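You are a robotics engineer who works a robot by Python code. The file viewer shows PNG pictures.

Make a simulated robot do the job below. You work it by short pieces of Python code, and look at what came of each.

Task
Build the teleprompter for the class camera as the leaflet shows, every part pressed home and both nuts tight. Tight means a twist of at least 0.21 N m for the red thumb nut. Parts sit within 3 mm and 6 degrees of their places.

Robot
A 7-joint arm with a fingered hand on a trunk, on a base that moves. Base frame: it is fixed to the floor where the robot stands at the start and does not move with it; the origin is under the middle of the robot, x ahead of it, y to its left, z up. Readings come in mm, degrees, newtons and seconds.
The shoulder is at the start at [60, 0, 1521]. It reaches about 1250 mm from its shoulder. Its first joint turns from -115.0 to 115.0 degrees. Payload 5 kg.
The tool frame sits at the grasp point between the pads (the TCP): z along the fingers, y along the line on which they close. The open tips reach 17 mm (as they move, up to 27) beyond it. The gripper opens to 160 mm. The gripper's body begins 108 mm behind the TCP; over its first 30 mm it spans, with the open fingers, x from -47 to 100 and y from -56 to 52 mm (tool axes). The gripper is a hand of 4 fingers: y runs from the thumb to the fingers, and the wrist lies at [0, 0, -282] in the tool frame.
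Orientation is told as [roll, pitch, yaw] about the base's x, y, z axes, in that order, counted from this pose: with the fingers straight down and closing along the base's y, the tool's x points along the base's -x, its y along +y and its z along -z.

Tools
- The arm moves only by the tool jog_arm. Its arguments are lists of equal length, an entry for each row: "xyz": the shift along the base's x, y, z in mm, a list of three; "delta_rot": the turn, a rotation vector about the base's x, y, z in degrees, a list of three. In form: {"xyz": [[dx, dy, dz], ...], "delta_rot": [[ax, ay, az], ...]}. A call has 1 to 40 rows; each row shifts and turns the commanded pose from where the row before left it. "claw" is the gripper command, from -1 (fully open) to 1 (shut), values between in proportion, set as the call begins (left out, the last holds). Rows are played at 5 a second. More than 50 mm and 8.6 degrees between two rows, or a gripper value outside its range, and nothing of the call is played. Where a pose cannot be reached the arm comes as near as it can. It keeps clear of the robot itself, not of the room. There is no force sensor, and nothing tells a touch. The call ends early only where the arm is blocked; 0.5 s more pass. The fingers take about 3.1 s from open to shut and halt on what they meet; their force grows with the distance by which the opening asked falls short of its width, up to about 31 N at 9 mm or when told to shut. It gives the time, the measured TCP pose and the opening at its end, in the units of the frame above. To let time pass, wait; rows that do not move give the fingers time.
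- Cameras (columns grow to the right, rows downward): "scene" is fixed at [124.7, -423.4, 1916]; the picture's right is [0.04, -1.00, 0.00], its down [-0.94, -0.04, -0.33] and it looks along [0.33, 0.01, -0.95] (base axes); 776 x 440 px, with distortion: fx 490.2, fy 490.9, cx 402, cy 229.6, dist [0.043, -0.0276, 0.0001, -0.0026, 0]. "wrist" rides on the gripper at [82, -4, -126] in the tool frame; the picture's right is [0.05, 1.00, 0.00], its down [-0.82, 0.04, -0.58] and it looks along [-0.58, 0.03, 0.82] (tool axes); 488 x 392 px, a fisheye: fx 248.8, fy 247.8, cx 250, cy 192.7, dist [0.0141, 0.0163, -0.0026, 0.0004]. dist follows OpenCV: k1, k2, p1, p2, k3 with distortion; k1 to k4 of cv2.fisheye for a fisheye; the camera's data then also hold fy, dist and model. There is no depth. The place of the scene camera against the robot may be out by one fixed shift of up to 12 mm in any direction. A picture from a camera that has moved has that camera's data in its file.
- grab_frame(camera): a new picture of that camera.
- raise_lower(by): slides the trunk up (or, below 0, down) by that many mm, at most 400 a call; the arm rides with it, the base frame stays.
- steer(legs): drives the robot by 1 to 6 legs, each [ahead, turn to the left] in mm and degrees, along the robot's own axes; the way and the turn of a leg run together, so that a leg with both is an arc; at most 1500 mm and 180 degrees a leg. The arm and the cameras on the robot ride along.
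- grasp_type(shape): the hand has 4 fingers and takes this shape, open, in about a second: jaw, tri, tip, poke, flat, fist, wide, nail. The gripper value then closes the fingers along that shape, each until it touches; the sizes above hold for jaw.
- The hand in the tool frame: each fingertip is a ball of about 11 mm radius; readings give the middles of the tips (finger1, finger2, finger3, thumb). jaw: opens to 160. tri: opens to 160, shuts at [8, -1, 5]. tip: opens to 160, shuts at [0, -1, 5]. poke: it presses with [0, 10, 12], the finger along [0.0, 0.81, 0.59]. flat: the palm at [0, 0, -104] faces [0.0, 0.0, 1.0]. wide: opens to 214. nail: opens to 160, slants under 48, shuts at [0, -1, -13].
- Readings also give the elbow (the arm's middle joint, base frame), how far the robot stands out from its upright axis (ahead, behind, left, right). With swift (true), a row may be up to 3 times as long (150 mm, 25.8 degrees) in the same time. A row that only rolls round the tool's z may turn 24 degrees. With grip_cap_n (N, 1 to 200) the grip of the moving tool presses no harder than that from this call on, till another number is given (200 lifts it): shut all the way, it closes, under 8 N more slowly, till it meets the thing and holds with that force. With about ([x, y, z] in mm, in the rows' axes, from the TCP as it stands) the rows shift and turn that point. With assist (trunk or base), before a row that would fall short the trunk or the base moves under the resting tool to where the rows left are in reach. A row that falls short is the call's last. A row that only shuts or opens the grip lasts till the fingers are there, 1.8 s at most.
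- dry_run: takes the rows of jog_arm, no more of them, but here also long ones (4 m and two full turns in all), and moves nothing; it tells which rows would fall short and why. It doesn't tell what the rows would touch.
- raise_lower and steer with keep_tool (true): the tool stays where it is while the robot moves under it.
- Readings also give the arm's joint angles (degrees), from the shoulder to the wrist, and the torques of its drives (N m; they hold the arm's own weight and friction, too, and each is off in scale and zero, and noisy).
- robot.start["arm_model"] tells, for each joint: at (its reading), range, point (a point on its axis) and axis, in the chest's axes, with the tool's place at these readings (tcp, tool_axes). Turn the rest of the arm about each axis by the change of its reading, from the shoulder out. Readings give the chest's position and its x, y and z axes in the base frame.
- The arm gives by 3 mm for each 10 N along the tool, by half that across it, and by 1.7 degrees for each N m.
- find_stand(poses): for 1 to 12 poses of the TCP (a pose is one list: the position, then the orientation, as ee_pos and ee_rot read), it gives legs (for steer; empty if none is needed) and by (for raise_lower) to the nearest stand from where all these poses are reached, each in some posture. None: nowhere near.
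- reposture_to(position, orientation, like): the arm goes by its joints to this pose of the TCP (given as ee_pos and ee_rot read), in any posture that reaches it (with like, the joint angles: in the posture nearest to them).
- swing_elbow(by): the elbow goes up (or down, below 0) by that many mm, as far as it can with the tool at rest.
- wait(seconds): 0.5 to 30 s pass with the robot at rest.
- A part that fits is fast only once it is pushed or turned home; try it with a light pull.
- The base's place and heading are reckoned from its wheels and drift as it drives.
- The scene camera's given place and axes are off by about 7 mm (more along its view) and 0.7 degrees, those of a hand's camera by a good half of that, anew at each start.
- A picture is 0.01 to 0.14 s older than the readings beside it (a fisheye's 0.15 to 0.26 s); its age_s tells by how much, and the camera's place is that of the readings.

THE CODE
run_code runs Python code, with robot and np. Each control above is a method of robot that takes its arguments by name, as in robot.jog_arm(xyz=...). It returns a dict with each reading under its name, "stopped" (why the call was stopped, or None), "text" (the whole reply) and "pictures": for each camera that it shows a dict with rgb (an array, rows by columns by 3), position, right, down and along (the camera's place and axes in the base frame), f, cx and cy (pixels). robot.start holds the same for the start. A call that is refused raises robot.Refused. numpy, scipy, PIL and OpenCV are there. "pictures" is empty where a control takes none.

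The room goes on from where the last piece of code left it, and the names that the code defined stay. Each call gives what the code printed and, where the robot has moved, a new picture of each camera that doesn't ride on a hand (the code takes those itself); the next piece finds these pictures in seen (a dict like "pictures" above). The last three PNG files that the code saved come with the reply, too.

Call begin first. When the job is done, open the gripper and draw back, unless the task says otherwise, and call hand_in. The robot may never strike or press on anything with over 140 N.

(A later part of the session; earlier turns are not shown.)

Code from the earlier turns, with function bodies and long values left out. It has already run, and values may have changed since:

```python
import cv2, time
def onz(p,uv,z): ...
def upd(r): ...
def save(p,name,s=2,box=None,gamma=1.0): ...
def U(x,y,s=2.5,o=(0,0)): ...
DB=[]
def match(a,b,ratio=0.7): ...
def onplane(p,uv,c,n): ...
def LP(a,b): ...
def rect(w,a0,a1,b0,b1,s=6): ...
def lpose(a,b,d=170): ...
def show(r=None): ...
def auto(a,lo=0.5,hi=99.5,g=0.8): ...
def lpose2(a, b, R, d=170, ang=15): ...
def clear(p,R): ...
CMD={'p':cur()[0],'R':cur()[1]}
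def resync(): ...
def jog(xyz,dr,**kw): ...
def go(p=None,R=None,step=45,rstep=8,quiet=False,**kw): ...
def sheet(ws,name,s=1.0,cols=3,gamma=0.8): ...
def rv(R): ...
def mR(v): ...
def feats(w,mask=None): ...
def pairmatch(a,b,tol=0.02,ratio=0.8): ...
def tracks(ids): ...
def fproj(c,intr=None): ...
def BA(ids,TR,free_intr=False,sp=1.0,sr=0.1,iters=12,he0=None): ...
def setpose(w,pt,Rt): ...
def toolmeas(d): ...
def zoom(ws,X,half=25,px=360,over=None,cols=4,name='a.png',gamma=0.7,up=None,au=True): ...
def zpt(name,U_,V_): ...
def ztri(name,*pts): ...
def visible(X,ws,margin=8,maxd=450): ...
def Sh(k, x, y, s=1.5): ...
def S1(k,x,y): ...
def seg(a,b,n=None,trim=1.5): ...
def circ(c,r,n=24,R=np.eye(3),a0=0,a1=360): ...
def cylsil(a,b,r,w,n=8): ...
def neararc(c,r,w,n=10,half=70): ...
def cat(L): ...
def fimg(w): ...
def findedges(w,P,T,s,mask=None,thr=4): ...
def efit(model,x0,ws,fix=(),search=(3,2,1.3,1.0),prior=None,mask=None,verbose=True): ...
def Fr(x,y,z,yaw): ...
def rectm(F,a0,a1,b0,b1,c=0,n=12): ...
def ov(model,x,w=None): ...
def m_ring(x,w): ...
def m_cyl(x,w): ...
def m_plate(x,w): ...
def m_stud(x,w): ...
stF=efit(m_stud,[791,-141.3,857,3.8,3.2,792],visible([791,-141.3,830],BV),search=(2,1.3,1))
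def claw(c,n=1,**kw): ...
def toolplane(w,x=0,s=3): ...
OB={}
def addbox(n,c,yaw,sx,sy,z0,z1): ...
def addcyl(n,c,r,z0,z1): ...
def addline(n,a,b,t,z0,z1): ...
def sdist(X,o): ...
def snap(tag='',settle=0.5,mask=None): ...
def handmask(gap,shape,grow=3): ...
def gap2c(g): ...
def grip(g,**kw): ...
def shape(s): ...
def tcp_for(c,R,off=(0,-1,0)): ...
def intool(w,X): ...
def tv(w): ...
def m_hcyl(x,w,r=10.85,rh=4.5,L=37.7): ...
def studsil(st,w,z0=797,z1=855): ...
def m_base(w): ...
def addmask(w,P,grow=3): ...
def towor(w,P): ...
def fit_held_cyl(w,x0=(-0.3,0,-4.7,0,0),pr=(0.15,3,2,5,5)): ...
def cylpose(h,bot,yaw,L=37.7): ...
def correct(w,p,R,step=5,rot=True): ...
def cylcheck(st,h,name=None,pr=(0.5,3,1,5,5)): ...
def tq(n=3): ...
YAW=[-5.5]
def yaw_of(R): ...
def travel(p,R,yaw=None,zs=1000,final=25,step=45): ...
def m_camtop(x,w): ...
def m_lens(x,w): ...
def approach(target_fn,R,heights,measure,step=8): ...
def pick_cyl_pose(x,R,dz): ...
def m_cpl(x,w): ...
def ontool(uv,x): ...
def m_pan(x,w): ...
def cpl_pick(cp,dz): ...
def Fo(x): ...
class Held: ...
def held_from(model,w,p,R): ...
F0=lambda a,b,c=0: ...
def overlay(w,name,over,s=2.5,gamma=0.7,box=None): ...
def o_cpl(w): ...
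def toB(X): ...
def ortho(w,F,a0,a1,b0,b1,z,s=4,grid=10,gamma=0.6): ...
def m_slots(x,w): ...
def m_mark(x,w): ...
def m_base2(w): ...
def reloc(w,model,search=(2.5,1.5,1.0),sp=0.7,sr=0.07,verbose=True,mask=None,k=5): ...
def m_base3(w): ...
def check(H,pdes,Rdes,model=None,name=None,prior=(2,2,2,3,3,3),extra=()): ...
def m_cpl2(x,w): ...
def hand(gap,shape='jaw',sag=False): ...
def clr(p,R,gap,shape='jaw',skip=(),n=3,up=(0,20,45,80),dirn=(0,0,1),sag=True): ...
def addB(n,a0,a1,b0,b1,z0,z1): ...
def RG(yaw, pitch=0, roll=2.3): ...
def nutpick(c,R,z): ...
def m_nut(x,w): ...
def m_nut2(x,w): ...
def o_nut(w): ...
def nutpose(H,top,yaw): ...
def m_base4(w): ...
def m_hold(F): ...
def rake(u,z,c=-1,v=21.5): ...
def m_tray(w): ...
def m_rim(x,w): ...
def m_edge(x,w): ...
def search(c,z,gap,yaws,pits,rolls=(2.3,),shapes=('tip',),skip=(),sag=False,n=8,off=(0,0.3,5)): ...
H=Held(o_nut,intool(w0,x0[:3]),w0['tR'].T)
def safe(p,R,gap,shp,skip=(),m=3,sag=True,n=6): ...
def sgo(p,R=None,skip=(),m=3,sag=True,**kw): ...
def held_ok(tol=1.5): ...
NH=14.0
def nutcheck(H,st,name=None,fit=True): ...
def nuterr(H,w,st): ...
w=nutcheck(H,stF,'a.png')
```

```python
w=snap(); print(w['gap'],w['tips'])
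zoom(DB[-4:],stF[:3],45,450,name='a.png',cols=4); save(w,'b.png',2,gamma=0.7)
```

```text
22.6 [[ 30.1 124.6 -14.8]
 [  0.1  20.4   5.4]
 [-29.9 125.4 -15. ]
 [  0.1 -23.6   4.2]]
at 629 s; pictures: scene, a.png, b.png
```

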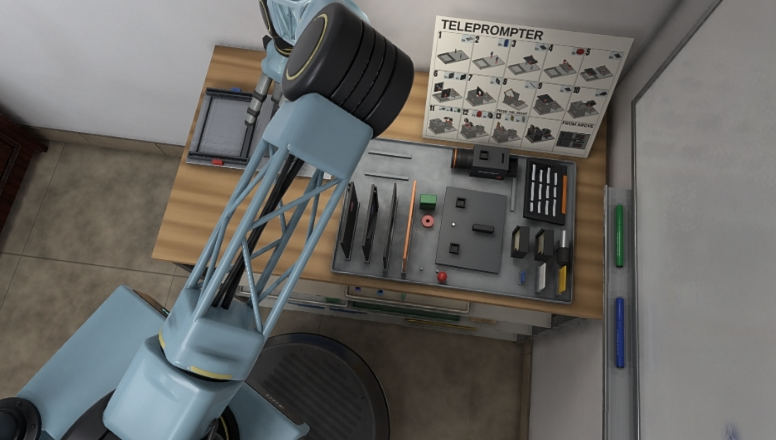

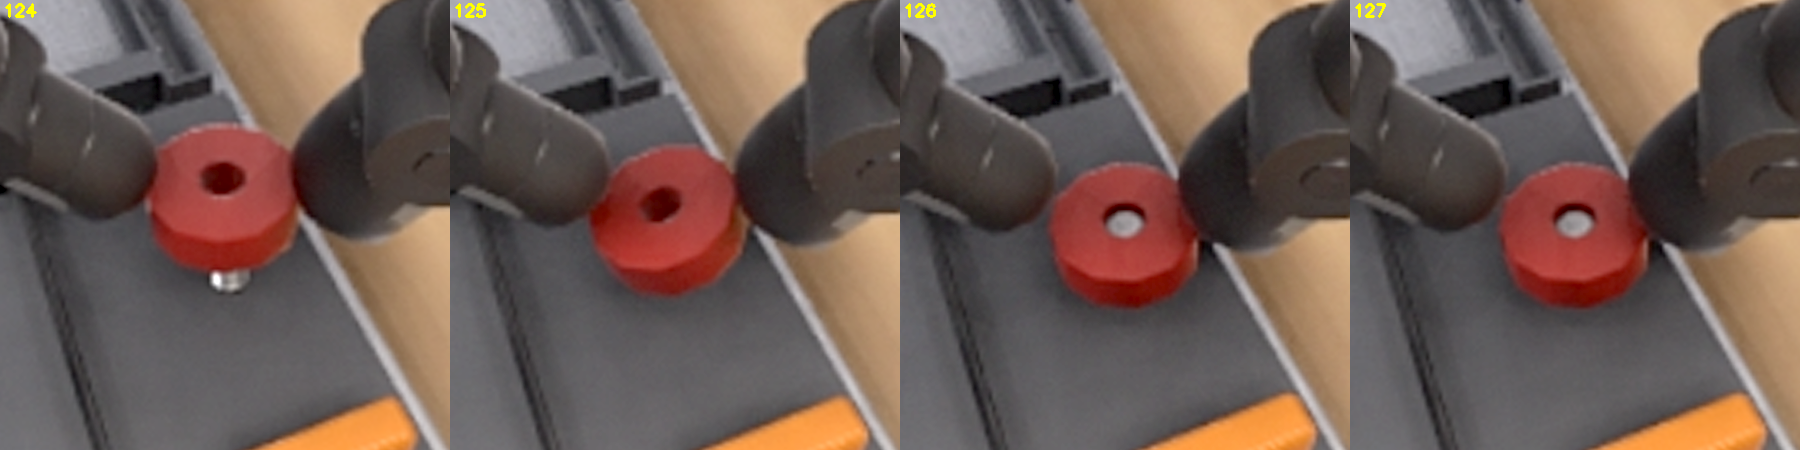

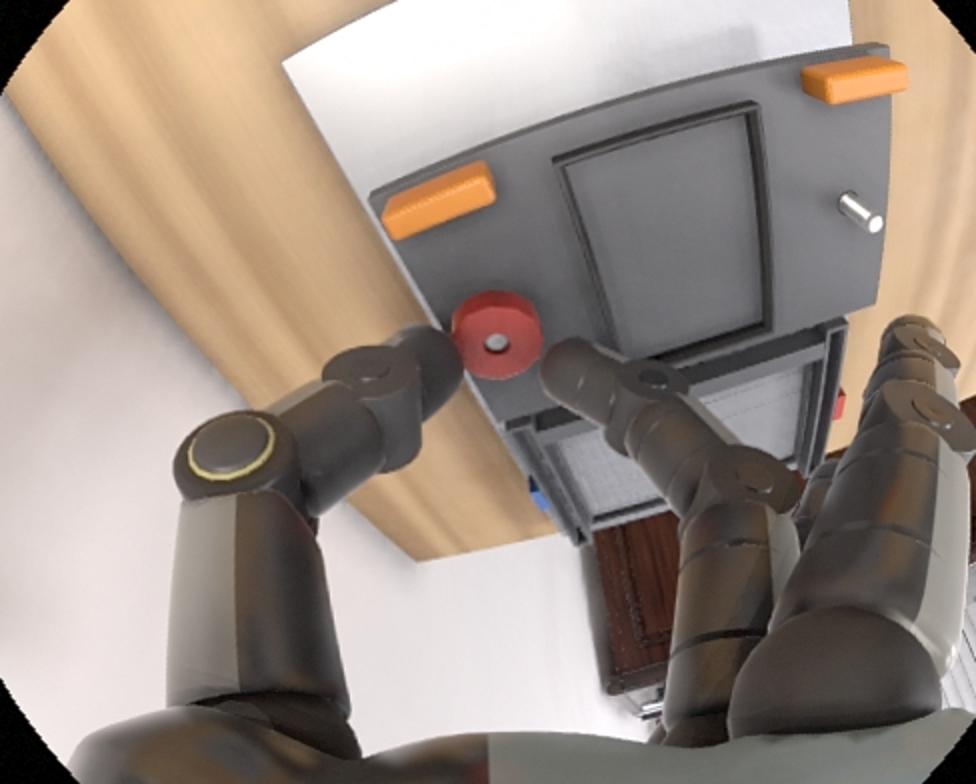

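```python
grip(38); go(CMD['p']+[0,0,15],step=5,quiet=True)
def spose(st,z,yaw,roll=2.8):
    R=RG(yaw,0,roll); return np.array([st[0],st[1],z])-R@[0,0.0,5],R
def m_nut3(x,w): return [circ([x[0],x[1],x[2]],x[3],28),circ([x[0],x[1],x[2]],4.1,14),neararc([x[0],x[1],x[2]-10],x[3],w,12,50)]
def nutz(st,z0,name=None,w=None):
    w=w or snap(); mk=w['mask'].copy(); addmask(w,np.vstack([circ([*st[:2],z],15)[0] for z in(z0-14,z0+2)])); reloc(w,m_base4,verbose=False)
    w['mask']=handmask(w['gap'],w['shape'],1)
    x=efit(m_nut3,[*st[:2],z0,14.55],[w],fix=(0,1),search=(4,2.5,1.5,1),verbose=False); print('nut top %.2f r %.2f'%(x[2],x[3]),'true-cmd',w['tp']-w['cmd_p'])
    if name: zoom([w],x[:3],35,500,name=name,over=ov(m_nut3,x,w))
    return x[2],w
sgo(*spose(stF,880,35),step=10); YAW[0]=35
zt,w=nutz(stF,861,'a.png')
```

```text
gap 36.7 tips [[30.1, 124.6, -14.8], [-0.2, 28.8, 6.0], [-29.9, 125.4, -15.0], [0.0, -30.8, 3.5]]
clear (18.8, 'tabF') t 631.7 pos [792.4, -140.9, 885.5] rot [2.9, -0.1, 34.6] gap 37.3 stop None q [-10.4, 63.9, 35.0, 84.1, -41.3, 47.1, -100.1] elb [466.4, -286.8, 1463.2]
nut top 860.41 r 14.64 true-cmd [1.62 1.19 0.41]
at 632 s; pictures: scene, a.png
```

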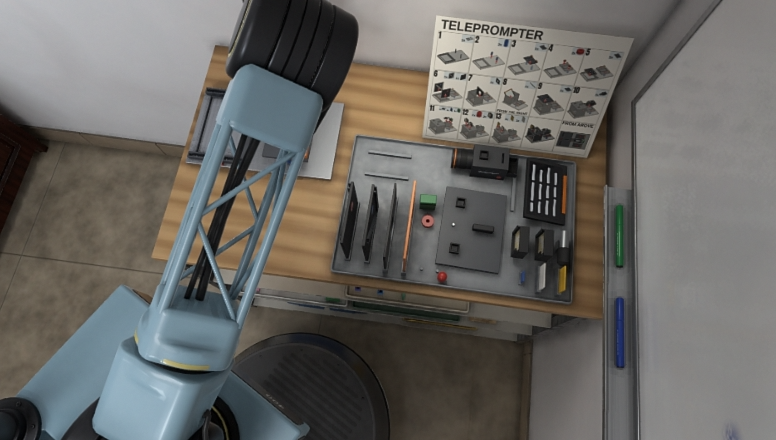

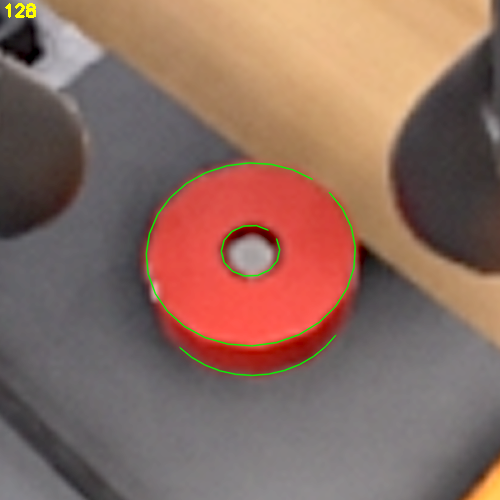

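```python
CMD['p']=CMD['p']+[1.5,0.9,0.5]
def turn(st,z0,z1,y0,y1,rstep=8,**kw):
    n=int(np.ceil(abs(y1-y0)/rstep)); X=[];D=[]; pp,Rp=CMD['p'],CMD['R']
    for i in range(1,n+1):
        p,R=spose(st,z0+(z1-z0)*i/n,y0+(y1-y0)*i/n); X.append(p-pp); D.append(rv(R@Rp.T)); pp,Rp=p,R
    for i in range(0,n,40):
        r=jog(X[i:i+40],D[i:i+40],**kw)
        if r['stopped']: show(r); raise RuntimeError('stopped')
    YAW[0]=y1; return r
def t7(n=8):
    T=[upd(robot.wait(seconds=0.5))['joint torques'][6] for i in range(n)]; return np.mean(T),np.std(T)/np.sqrt(n)
go(*spose(stF,857.5,35),step=4,quiet=True); w=snap(); print(w['tp']-w['cmd_p'])
grip(23); upd(robot.wait(seconds=0.5)); wA=snap(); print(wA['gap'],wA['tips'],t7(6))
r=turn(stF,857.5,857.0,35,-145,6); wB=snap(); print(wB['gap'],wB['tips'],t7(6),wB['tp']-wB['cmd_p'],wB['q'])
zoom([wA,wB],[*stF[:2],858],35,500,name='b.png')
grip(38); go(*spose(stF,872,-145),step=5,quiet=True); zt,w=nutz(stF,zt,'a.png')
```

```text
[-0.2   1.15  0.9 ]
gap 28.7 tips [[30.4, 117.5, -8.7], [-0.1, 22.6, 5.5], [-30.1, 115.9, -7.4], [0.3, -26.1, 3.5]]
27.5 [[ 29.8  99.5   2.7]
 [ -0.3  22.2   4.5]
 [-29.9  99.5   3.4]
 [ -0.1 -24.9   4.6]] (np.float64(-0.08666666666666667), np.float64(0.03263150034575203))
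26.9 [[ 29.7  95.    4.2]
 [ -0.3  22.2   4.5]
 [-29.6  94.4   4.3]
 [  0.1 -24.2   4.3]] (np.float64(-0.05833333333333333), np.float64(0.03897411296593525)) [-0.26 -0.32  0.39] [-40.3  58.8  -9.8  87.   11.7  33.3  45.6]
gap 37.2 tips [[29.8, 117.1, -9.8], [-0.2, 29.0, 6.3], [-30.5, 118.2, -9.3], [0.1, -30.8, 3.1]]
nut top 859.51 r 14.52 true-cmd [-1.12 -1.1   0.57]
at 652 s; pictures: scene, b.png, a.png
```

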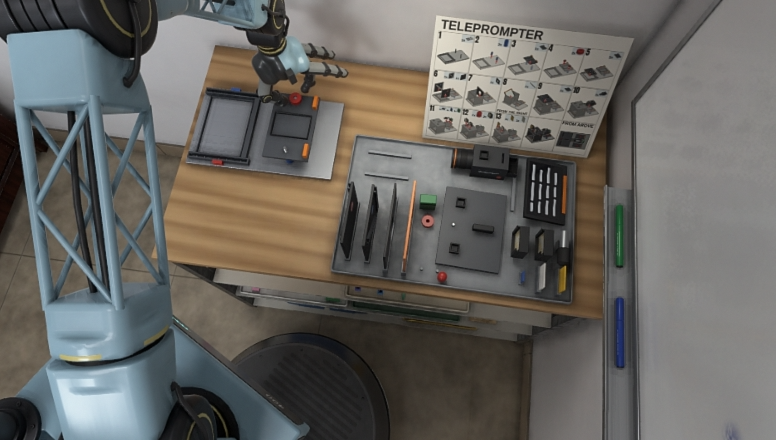

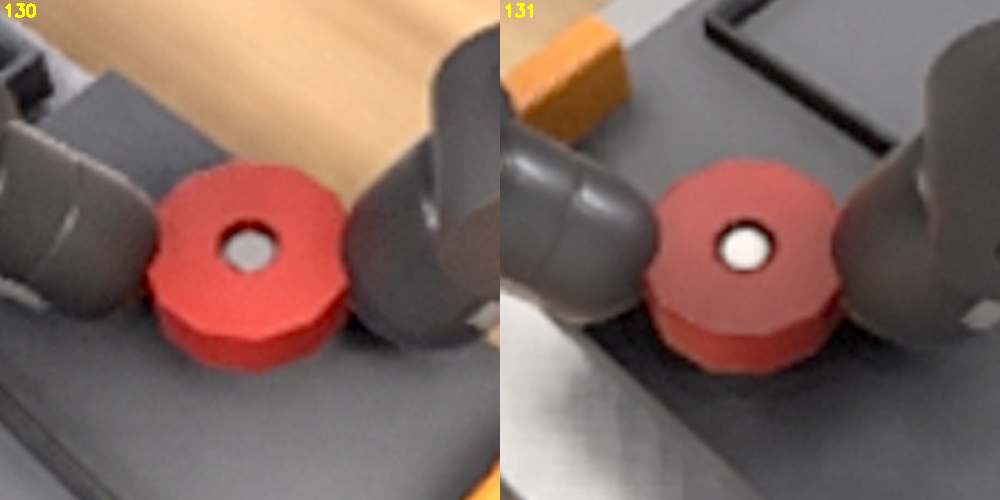

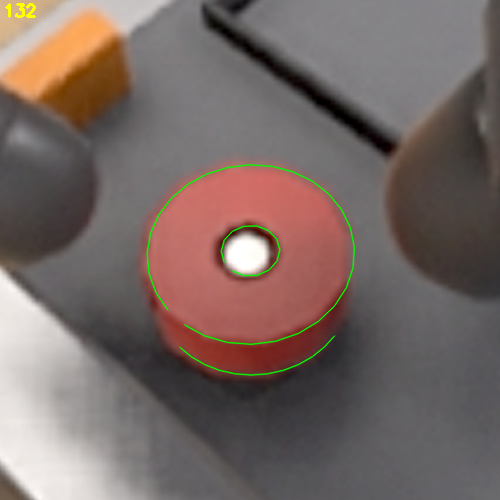

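```python
def stroke(st,z,y0=35,y1=-145,g=23,nt=4,name=None,zlift=872):
    go(*spose(st,z+5,y0),step=4,quiet=True); go(*spose(st,z,y0),step=2,quiet=True)
    claw(gap2c(g)); r=upd(robot.wait(seconds=0.6)); g0=r['finger_gap']
    turn(st,z,z-0.5,y0,y1,6); wB=snap(); t=t7(nt)
    print('gap',g0,wB['gap'],'t7 %.2f+-%.2f'%t,'true-cmd',wB['tp']-wB['cmd_p'],'tips',wB['tips'][[1,3]].ravel())
    claw(gap2c(38)); upd(robot.wait(seconds=0.5)); go(*spose(st,zlift,y1),step=5,quiet=True); turn(st,zlift,zlift,y1,y0,8)
    return wB
turn(stF,872,872,-145,35,8); zt,w=nutz(stF,zt); WW=[w]; WB=[]
for i in range(3):
    WB.append(stroke(stF,max(zt-2.5,856.5))); zt,w=nutz(stF,zt-0.7); WW.append(w)
zoom(WW+WB,[*stF[:2],858],25,400,name='a.png')
```

```text
nut top 859.73 r 14.63 true-cmd [0.69 0.11 0.92]
gap 25.3 23.9 t7 -0.04+-0.05 true-cmd [-0.74 -0.19  1.65] tips [  0.2  22.1   6.2   0.  -24.3   3.9]
nut top 859.20 r 14.65 true-cmd [-0.06  0.12  0.93]
gap 25.2 25.1 t7 0.03+-0.10 true-cmd [-0.29 -0.16  1.08] tips [ -0.2  22.9   6.3   0.  -24.1   3.5]
nut top 858.56 r 14.58 true-cmd [0.57 0.4  2.18]
gap 24.7 24.5 t7 -0.12+-0.05 true-cmd [0.15 0.45 2.46] tips [ -0.3  21.6   5.8   0.7 -25.8   4.3]
nut top 857.79 r 14.59 true-cmd [0.7  0.3  1.82]
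at 722 s; pictures: scene, a.png
```

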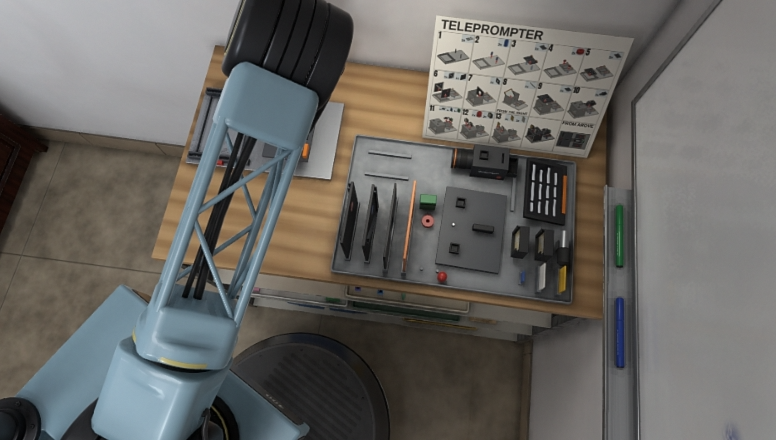

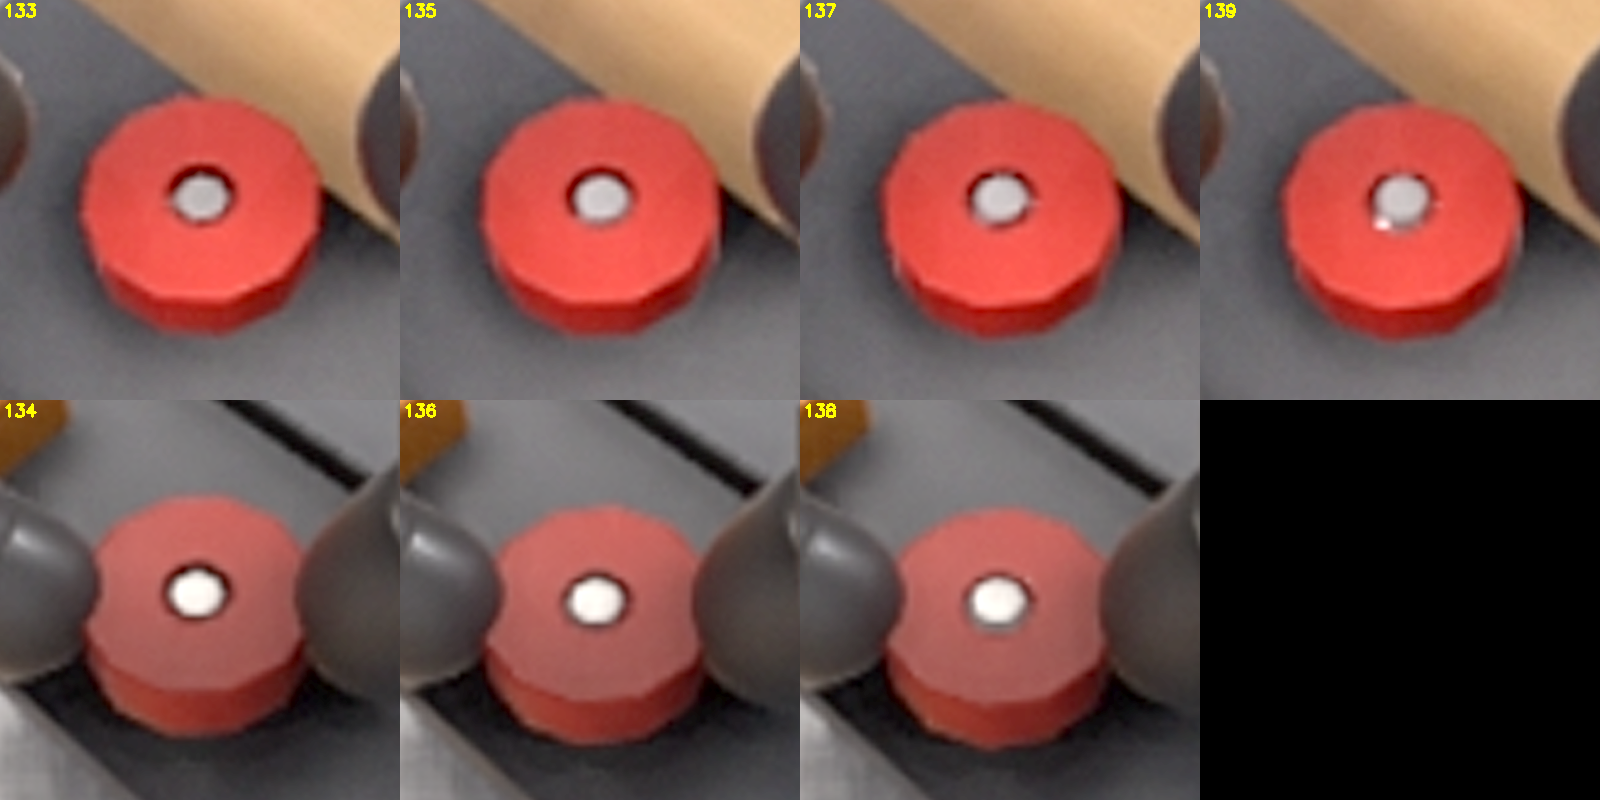

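```python
def rezero(w,k=0.7): CMD['p']=CMD['p']+k*(w['tp']-w['cmd_p'])
rezero(w,1.0); WW=[]; WB=[]
for i in range(3):
    WB.append(stroke(stF,856.3,nt=6)); zt,w=nutz(stF,zt-0.6); WW.append(w); rezero(w,0.5)
zoom(WW+WB,[*stF[:2],856],25,400,name='a.png',cols=3)
```

```text
gap 26.7 25.2 t7 -0.13+-0.03 true-cmd [ 0.12 -0.49  0.93] tips [  0.2  22.1   6.4  -0.2 -25.1   3.1]
nut top 857.24 r 14.53 true-cmd [ 0.39 -0.33  0.58]
gap 24.9 25.3 t7 -0.03+-0.05 true-cmd [-0.16  0.2  -0.23] tips [  0.1  22.1   5.5  -0.2 -24.    3.2]
nut top 856.53 r 14.54 true-cmd [-0.57 -0.35  0.34]
gap 25.0 24.3 t7 -0.11+-0.07 true-cmd [ 0.3  -0.27  2.11] tips [  0.3  22.    6.2   0.5 -24.9   3.8]
nut top 855.90 r 14.59 true-cmd [-0.48  0.44  0.76]
at 790 s; pictures: scene, a.png
```

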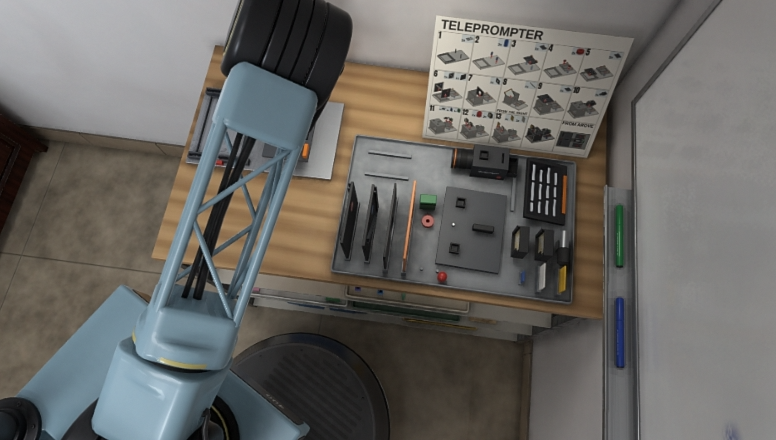

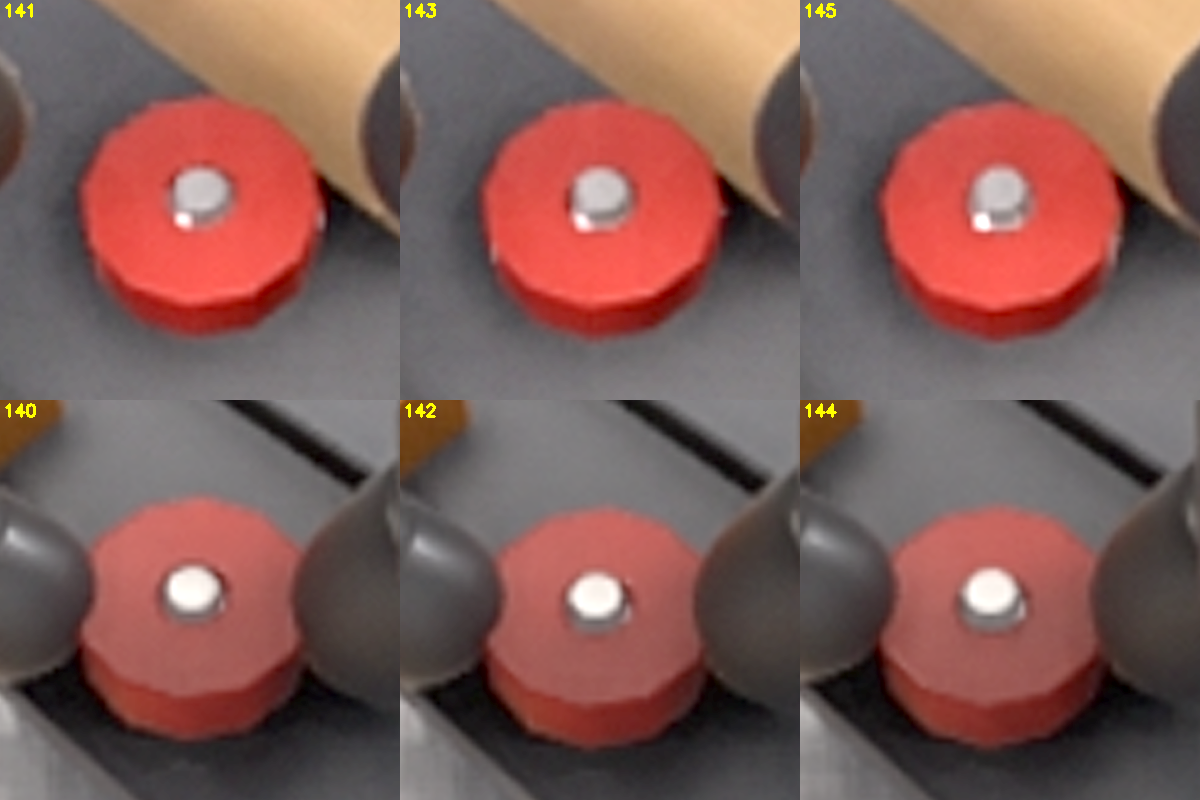

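```python
def m_poly(x,w):
    a=np.radians(x[4]+30*np.arange(13)); P=np.c_[x[0]+x[3]*np.cos(a),x[1]+x[3]*np.sin(a),np.full(13,x[2])]
    return [seg(P[i],P[i+1],5,0.8) for i in range(12)]
def phase(w,st,zt):
    mk=w['mask']; w['mask']=handmask(w['gap'],w['shape'],1)
    x=efit(m_nut,[*st[:2],zt,14.6,4.1],[w],fix=(2,),verbose=False); P,T=circ(x[:3],x[3],180); uv,n,ok=findedges(w,P,T,1.3)
    Q=onz(w,uv,zt)-x[:3]; r=np.hypot(Q[:,0],Q[:,1]); a=np.arctan2(Q[:,1],Q[:,0]); m=ok>0.3
    A=np.c_[np.ones(m.sum()),np.cos(a[m]),np.sin(a[m]),np.cos(2*a[m]),np.sin(2*a[m]),np.cos(12*a[m]),np.sin(12*a[m])]
    c=np.linalg.lstsq(A,r[m],rcond=None)[0]; w['mask']=mk
    return (np.degrees(np.arctan2(c[6],c[5]))/12)%30,np.hypot(c[5],c[6])
print([np.round(phase(w_,stF,857),2) for w_ in WW])
def tighten(st,z,zt,y0=35,y1=-145,dy=25,g=23,stop=0.36,nt=8):
    go(*spose(st,z+5,y0),step=4,quiet=True); go(*spose(st,z,y0),step=2,quiet=True)
    claw(gap2c(g)); upd(robot.wait(seconds=0.8)); w=snap(); t0=t7(nt); ph=phase(w,st,zt); print('start gap',w['gap'],'t7 %.2f+-%.2f'%t0,'phase %.1f amp %.2f'%ph,w['tp']-w['cmd_p'])
    y=y0; L=[w]
    while y>y1+1:
        yn=max(y-dy,y1); turn(st,z,z,y,yn,4); w=snap(); t=t7(nt); p2=phase(w,st,zt); L.append(w)
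        slip=((p2[0]-ph[0])-(yn-y)+15)%30-15; ph=p2; y=yn
        print('yaw',y,'gap',w['gap'],'t7 %.2f+-%.2f'%t,'phase %.1f amp %.2f'%p2,'slip %.1f'%slip,w['tips'][[1,3]].ravel())
        if abs(t[0]+0.07)>stop: break
    return y,L
y,L=tighten(stF,856.0,855.6)
```

```text
[array([2.44, 0.17]), array([1.93, 0.16]), array([3.3 , 0.15])]
start gap 23.8 t7 -0.12+-0.03 phase 4.7 amp 0.14 [-0.55  0.72  0.5 ]
yaw 10 gap 23.7 t7 -0.08+-0.03 phase 9.7 amp 0.16 slip -0.0 [ -0.4  22.2   7.4  -0.6 -25.2   4.4]
yaw -15 gap 24.2 t7 -0.03+-0.03 phase 14.6 amp 0.15 slip -0.1 [  0.1  22.2   6.6  -0.6 -25.2   4.4]
yaw -40 gap 24.2 t7 -0.02+-0.04 phase 19.7 amp 0.13 slip 0.1 [  0.1  22.2   6.6  -0.6 -25.2   4.4]
yaw -65 gap 24.2 t7 -0.10+-0.04 phase 26.8 amp 0.17 slip 2.1 [ -0.1  23.6   6.1   0.9 -24.    4.8]
yaw -90 gap 24.2 t7 -0.10+-0.02 phase 0.7 amp 0.14 slip -1.1 [ -0.4  22.3   5.7   0.5 -24.8   4. ]
yaw -115 gap 25.1 t7 -0.06+-0.03 phase 6.7 amp 0.22 slip 1.0 [  0.3  22.7   6.3  -0.5 -25.9   4.4]
yaw -140 gap 24.4 t7 -0.08+-0.05 phase 13.0 amp 0.13 slip 1.3 [  0.2  22.    5.8   0.8 -24.9   4.5]
yaw -145 gap 24.4 t7 -0.04+-0.04 phase 8.9 amp 0.16 slip 0.9 [  0.2  22.    5.8   0.8 -24.9   4.5]
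at 848 s; pictures: scene
```

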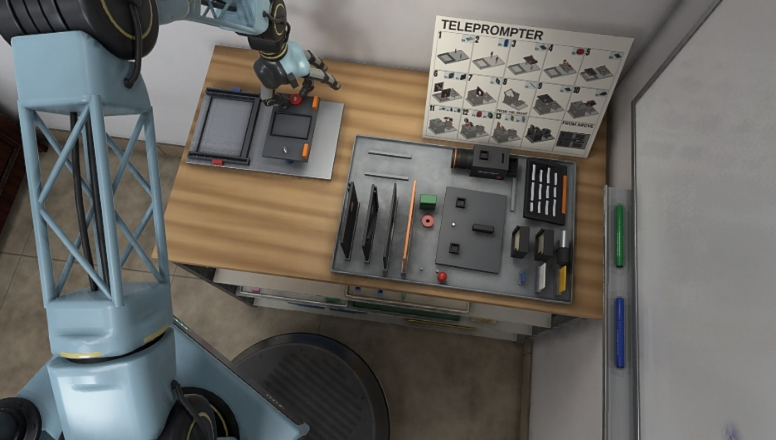

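```python
def regrip(st,y0=35,zlift=872):
    y1=YAW[0]; claw(gap2c(38)); upd(robot.wait(seconds=0.5)); go(*spose(st,zlift,y1),step=5,quiet=True); turn(st,zlift,zlift,y1,y0,8)
regrip(stF); zt,w=nutz(stF,855.3); rezero(w,0.6); print(phase(w,stF,zt))
y,L=tighten(stF,855.7,zt,dy=14,nt=6)
```

```text
nut top 855.37 r 14.61 true-cmd [-0.   -0.43  0.66]
(np.float64(7.339537313825101), np.float64(0.19692335018395768))
start gap 26.3 t7 0.01+-0.05 phase 8.6 amp 0.17 [-1.14  0.65  0.16]
yaw 21 gap 26.5 t7 -0.03+-0.04 phase 26.2 amp 0.17 slip 1.7 [ -0.3  20.    5.3  -0.3 -24.9   2.8]
yaw 7 gap 25.7 t7 -0.03+-0.06 phase 13.1 amp 0.19 slip 0.9 [  0.6  21.3   4.7  -0.2 -24.3   3.3]
yaw -7 gap 25.7 t7 0.09+-0.06 phase 1.1 amp 0.20 slip 2.0 [  0.1  21.5   5.8  -0.2 -24.3   3.3]
yaw -21 gap 26.0 t7 0.14+-0.06 phase 20.1 amp 0.18 slip 2.9 [  0.1  20.4   4.8  -0.2 -24.3   3.3]
yaw -35 gap 26.0 t7 -0.12+-0.04 phase 21.8 amp 0.10 slip -14.3 [ -0.4  20.7   4.9  -0.2 -24.3   3.3]
yaw -49 gap 26.1 t7 -0.04+-0.02 phase 21.8 amp 0.21 slip 14.0 [ -0.4  20.7   4.9  -0.2 -24.3   3.3]
yaw -63 gap 25.7 t7 -0.07+-0.03 phase 22.6 amp 0.14 slip 14.8 [ -0.4  20.7   4.9  -0.2 -24.3   3.3]
yaw -77 gap 25.6 t7 -0.07+-0.03 phase 19.8 amp 0.18 slip 11.2 [  0.1  22.3   5.9  -0.2 -24.3   3.3]
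yaw -91 gap 25.9 t7 -0.06+-0.05 phase 21.7 amp 0.14 slip -14.1 [ -0.2  20.9   4.6   0.3 -24.3   3.5]
yaw -105 gap 26.0 t7 -0.05+-0.05 phase 20.9 amp 0.18 slip 13.2 [ -0.2  20.9   4.6  -0.3 -25.1   3.8]
yaw -119 gap 26.2 t7 -0.09+-0.05 phase 20.0 amp 0.14 slip 13.1 [ -0.2  20.9   4.6  -0.3 -25.1   3.8]
yaw -133 gap 26.1 t7 -0.09+-0.06 phase 22.3 amp 0.14 slip -13.7 [ -0.2  20.9   4.6   0.1 -24.9   3.2]
yaw -145 gap 26.0 t7 -0.02+-0.05 phase 21.4 amp 0.17 slip 11.1 [ -0.2  20.9   4.6   0.1 -24.9   3.2]
at 926 s; pictures: scene
```

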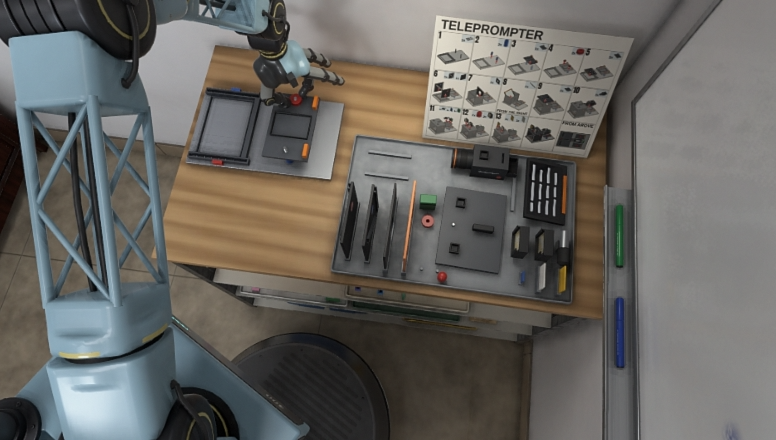

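```python
regrip(stF); zt,w=nutz(stF,855.0); rezero(w,0.6); print(phase(w,stF,zt)); print('free t7',t7(16))
def tighten2(st,z,zt,y0=35,n=8,dy=5,c=1.0,stop=0.42,nt=10,z0=-0.07):
    go(*spose(st,z+5,y0),step=4,quiet=True); go(*spose(st,z,y0),step=2,quiet=True); YAW[0]=y0
    claw(c,3); upd(robot.wait(seconds=1.5)); w=snap(); t0=t7(nt); ph=phase(w,st,zt); print('start gap',w['gap'],'t7 %.2f+-%.2f'%t0,'phase %.1f amp %.2f'%ph,w['tp']-w['cmd_p'],w['tips'].ravel())
    y=y0; L=[w]
    for i in range(n):
        turn(st,z,z,y,y-dy,2); y-=dy; w=snap(); t=t7(nt); p2=phase(w,st,zt); L.append(w)
        print('yaw',y,'gap',w['gap'],'t7 %.2f+-%.2f'%t,'phase %.1f amp %.2f'%p2,w['tips'][[0,1,3]].ravel())
        if t[0]-z0>stop: break
    return L
L=tighten2(stF,855.3,zt)
zoom([L[0],L[len(L)//2],L[-1]],[*stF[:2],855],35,500,name='a.png')
```

```text
nut top 854.74 r 14.64 true-cmd [0.25 0.6  1.06]
(np.float64(21.88807268421161), np.float64(0.16290205552311282))
free t7 (np.float64(-0.036875000000000005), np.float64(0.021391418219405184))
start gap 24.4 t7 -0.04+-0.04 phase 19.2 amp 0.18 [-0.1   0.27 -0.25] [ 30.3  94.5   5.   -0.4  21.1   4.9 -29.6  94.7   3.8   0.6 -22.6   3.4]
yaw 30 gap 24.4 t7 -0.02+-0.05 phase 16.6 amp 0.16 [ 30.3  94.5   5.   -0.4  21.1   4.9   0.6 -22.6   3.4]
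yaw 25 gap 24.4 t7 0.08+-0.04 phase 12.1 amp 0.18 [ 30.3  94.5   5.   -0.4  21.1   4.9   0.6 -22.6   3.4]
yaw 20 gap 24.4 t7 0.13+-0.03 phase 8.8 amp 0.15 [ 30.3  94.5   5.   -0.4  21.1   4.9   0.6 -22.6   3.4]
yaw 15 gap 24.5 t7 0.18+-0.04 phase 3.7 amp 0.20 [ 30.3  94.5   5.   -0.4  21.1   4.9   0.6 -22.6   3.4]
yaw 10 gap 24.5 t7 0.12+-0.03 phase 29.8 amp 0.16 [ 30.3  94.5   5.   -0.4  21.1   4.9   0.6 -22.6   3.4]
yaw 5 gap 24.4 t7 0.09+-0.02 phase 24.1 amp 0.16 [ 30.3  94.5   5.   -0.4  21.1   4.9   0.6 -22.6   3.4]
yaw 0 gap 24.9 t7 0.15+-0.03 phase 20.3 amp 0.17 [ 30.3  94.5   5.   -0.4  21.1   4.9   0.6 -22.6   3.4]
yaw -5 gap 24.6 t7 0.12+-0.04 phase 14.6 amp 0.17 [ 30.3  94.5   5.   -0.4  21.1   4.9   0.6 -22.6   3.4]
at 1005 s; pictures: scene, a.png
```

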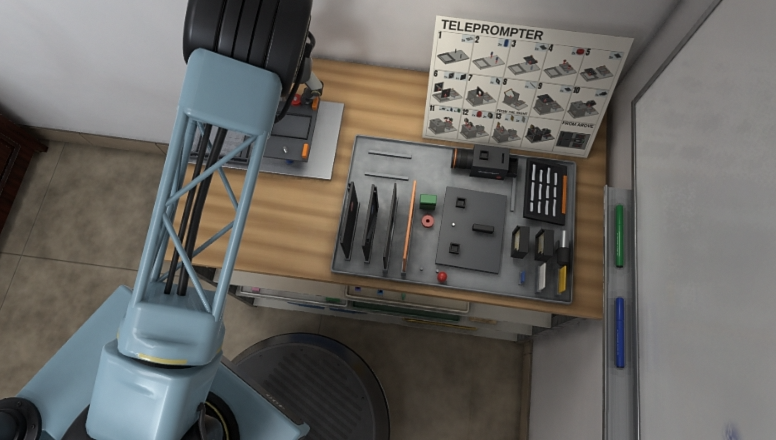

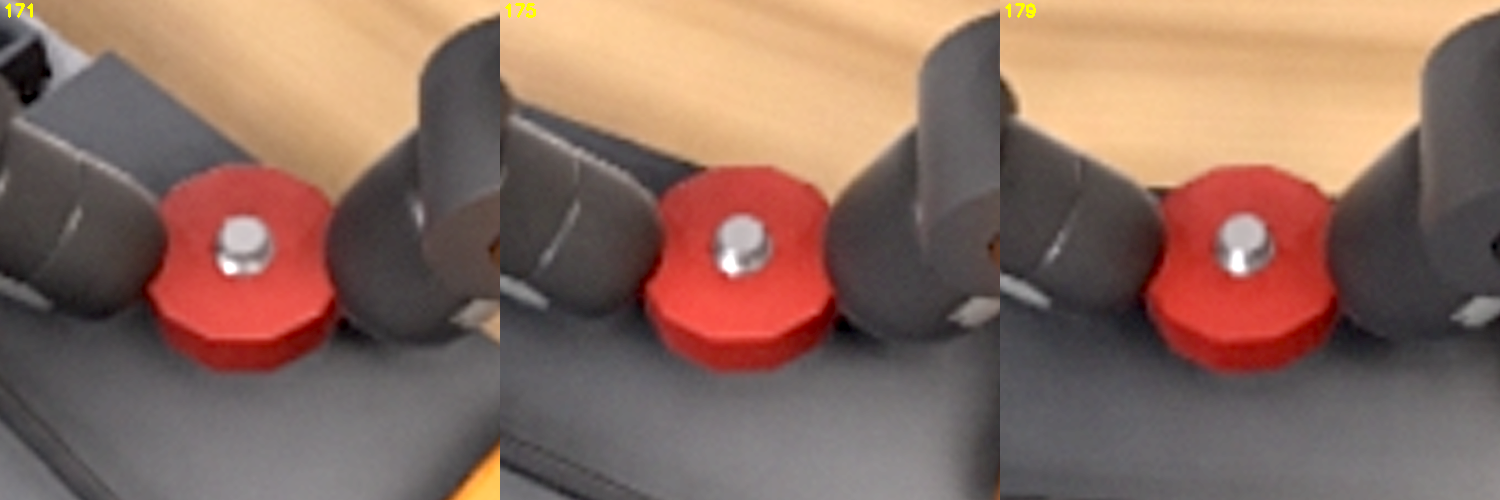

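```python
import inspect
print(YAW, zt)
def turnmore(st,z,zt,n=8,dy=8,stop=0.42,nt=8,z0=-0.05):
    y=YAW[0]; L=[]
    for i in range(n):
        turn(st,z,z,y,y-dy,2); y-=dy; w=snap(); t=t7(nt)
        try: p2=phase(w,st,zt)
        except Exception as e: p2=(np.nan,np.nan)
        L.append(w)
        print('yaw',y,'gap',w['gap'],'t7 %.2f+-%.2f'%t,'phase %.1f amp %.2f'%p2,'meas yaw %.1f'%yaw_of(w['tR']),w['tips'][[1,3]].ravel())
        if t[0]-z0>stop: break
    return L
L=turnmore(stF,855.3,zt,n=6,dy=8)
zoom(L,[stF[0],stF[1],855],35,330,cols=3,name='a.png')
```

```text
[-5] 854.7431272817203
yaw -13 gap 24.6 t7 0.14+-0.03 phase 8.5 amp 0.18 meas yaw -11.7 [ -0.4  21.1   4.9   0.6 -22.6   3.4]
yaw -21 gap 24.6 t7 0.26+-0.06 phase 0.9 amp 0.14 meas yaw -19.6 [ -0.4  21.1   4.9   0.6 -22.6   3.4]
yaw -29 gap 24.6 t7 0.25+-0.03 phase 23.3 amp 0.16 meas yaw -27.7 [ -0.4  21.1   4.9   0.6 -22.6   3.4]
yaw -37 gap 24.7 t7 0.28+-0.02 phase 17.5 amp 0.13 meas yaw -35.7 [ -0.4  21.1   4.9   0.6 -22.6   3.4]
yaw -45 gap 24.7 t7 0.29+-0.04 phase 11.2 amp 0.18 meas yaw -43.5 [ -0.4  21.1   4.9   0.6 -22.6   3.4]
yaw -53 gap 20.3 t7 0.13+-0.04 phase 14.4 amp 0.13 meas yaw -52.2 [  0.5  15.2   3.6  -0.8 -16.3   1.1]
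at 1039 s; pictures: scene, a.png
```

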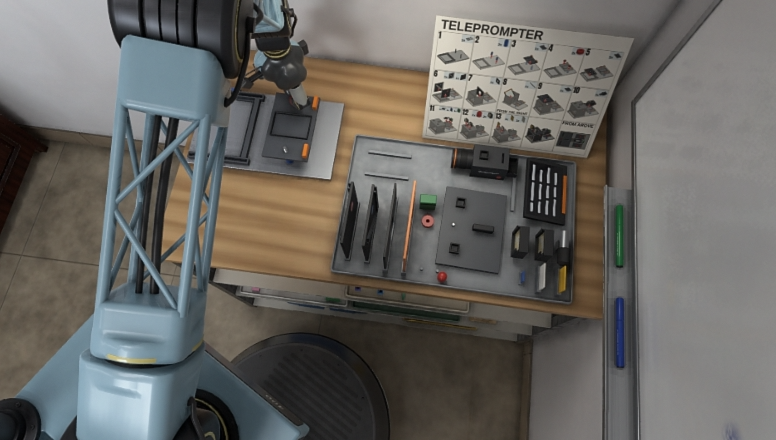

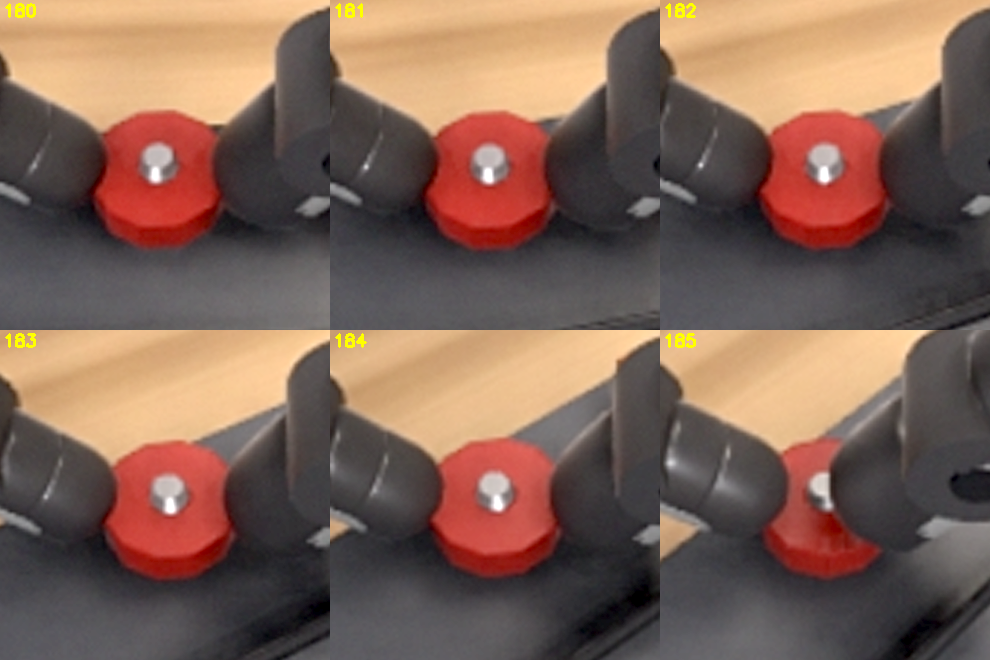

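```python
claw(gap2c(40),3); upd(robot.wait(seconds=0.8)); go(*spose(stF,872,YAW[0]),step=4,quiet=True)
turn(stF,872,872,YAW[0],YAW[0]-10,2); print('free t7 after cw turn',t7(12))
w=snap(); print(phase(w,stF,zt)); z_,w=nutz(stF,855,'a.png',w)
```

```text
free t7 after cw turn (np.float64(-0.06666666666666667), np.float64(0.04089847411805465))
(np.float64(9.673129904935466), np.float64(0.12477658219906891))
nut top 855.43 r 14.53 true-cmd [-0.9  -0.07 -0.07]
at 1051 s; pictures: scene, a.png
```

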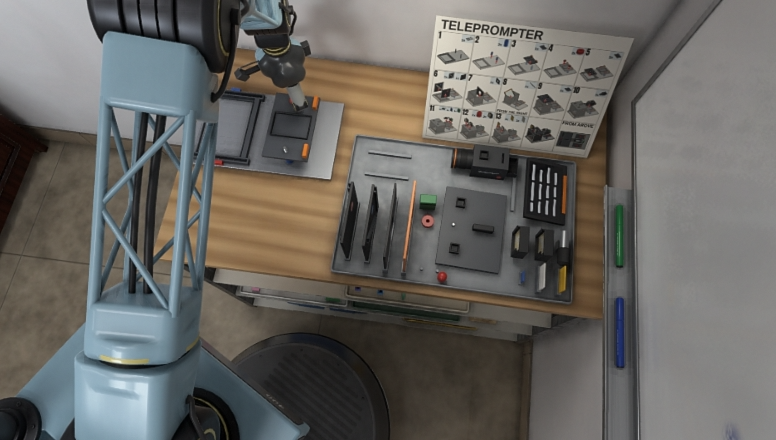

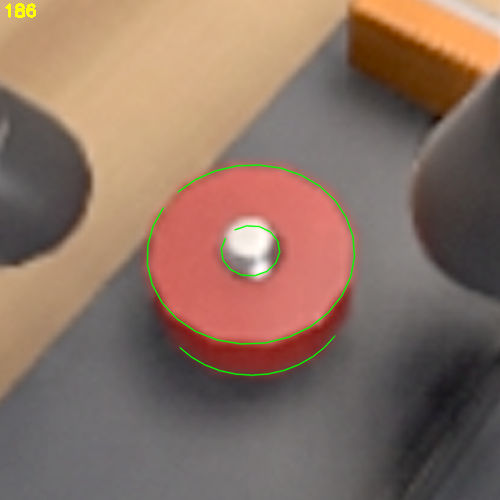

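```python
go(CMD['p']+[0,0,90],step=25,quiet=True)
print([ (k) for k in OB])
r=shape('nail'); print(r['text'])
L=[]
for g in (48,40,30,20):
    claw(gap2c(g),2); upd(robot.wait(seconds=1.0)); w=snap(); L.append(w); print(g,w['gap'],w['tips'].ravel())
from PIL import Image
Image.fromarray(np.vstack([np.hstack([L[0]['rgb'],L[1]['rgb']]),np.hstack([L[2]['rgb'],L[3]['rgb']])])).save('a.png')
```

```text
['table', 'rim0', 'rim1', 'rim2', 'rim3', 'leaflet', 'camera', 'lens', 'bay', 'battery', 'tablet', 'gbar', 'yellow', 'white', 'sd', 'yhold', 'whold', 'shold', 'mic', 'light2', 'light1', 'lid', 'handle', 'sockA', 'sockB', 'lidpeg', 'glass', 'back', 'blue', 'red', 'bluerail', 'redrail', 'ghold', 'nut2', 'cap', 'peg1', 'peg2', 'base', 'stN', 'stF', 'spF', 'spN', 'cplate', 'pocket', 'tabF', 'tabN', 'slotF', 'slotN', 'cross', 'cbar1', 'cbar2', 'khold']
time: 1053.4
ee_pos: [791.5, -141.2, 966.2]
ee_rot: [2.5, 0.0, -62.5]
finger_gap: 159.9
shape: nail
fingertips: [[29.2, 124.6, -14.6], [-0.2, 89.1, 6.9], [-29.5, 124.3, -15.4], [-0.6, -88.0, 6.4]]
joint angles: [-25.1, 49.9, 11.1, 89.3, -11.3, 39.7, -21.8]
joint torques: [0.63, -46.45, 1.8, -13.21, 0.26, -0.2, -0.16]
elbow: [439.0, -179.5, 1563.3]
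trunk travel left (down, up): [-628.0, 362.0]
robot x, y, heading: [-9.9, -81.7, -34.8]
stands out: [793.0, 310.0, 554.0, 350.0]
chest position: [-12.3, -81.8, 1273.1]
chest axes: [[0.8194, -0.5732, -0.0001], [0.5732, 0.8194, -0.0002], [0.0002, 0.0001, 1.0]]
48 48.1 [ 30.1 123.9 -13.3   0.2  34.  -11.7 -29.9 123.3 -13.9   0.7 -37.3 -14.3]
40 39.5 [ 30.3 124.5 -15.8  -0.3  29.6 -12.3 -29.7 121.6 -13.   -0.1 -32.5 -14.2]
30 29.5 [ 29.5 123.1 -12.4  -0.5  24.8 -11.8 -30.9 124.4 -14.8   0.  -28.  -14.1]
20 19.8 [ 29.8 125.6 -14.4   0.2  20.  -11.6 -30.1 123.9 -13.9  -0.3 -23.7 -14.1]
at 1066 s; pictures: scene, a.png
```

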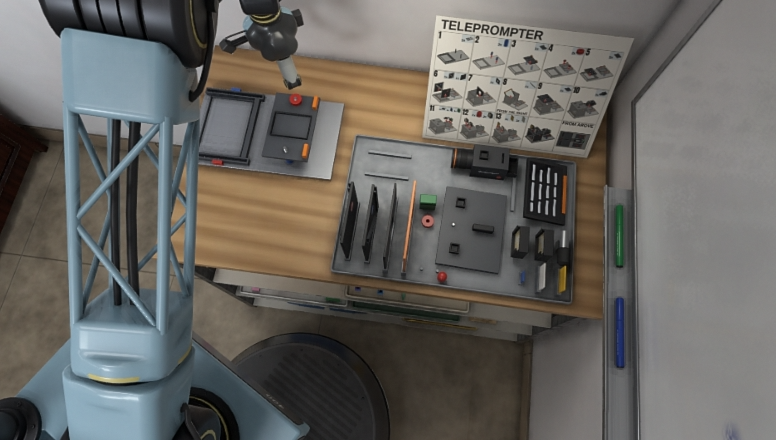

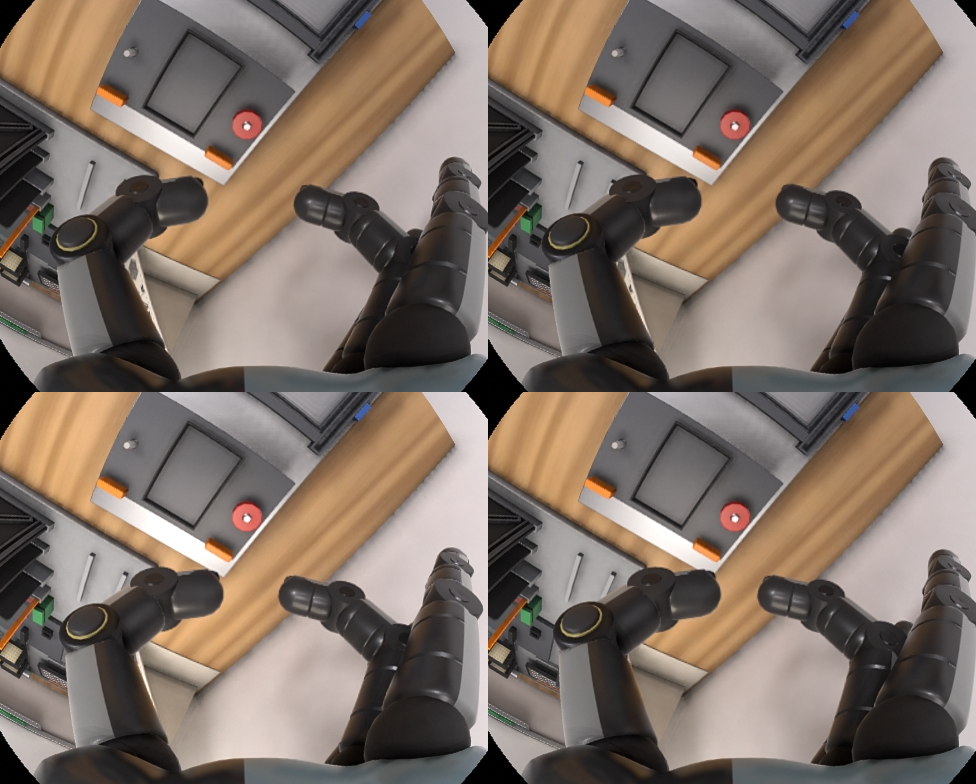

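```python
Image.fromarray(cv2.resize(auto(L[1]['rgb'],g=0.6),None,fx=2.5,fy=2.5,interpolation=cv2.INTER_CUBIC)).save('a.png')
```

```text
at 1066 s; pictures: a.png
```

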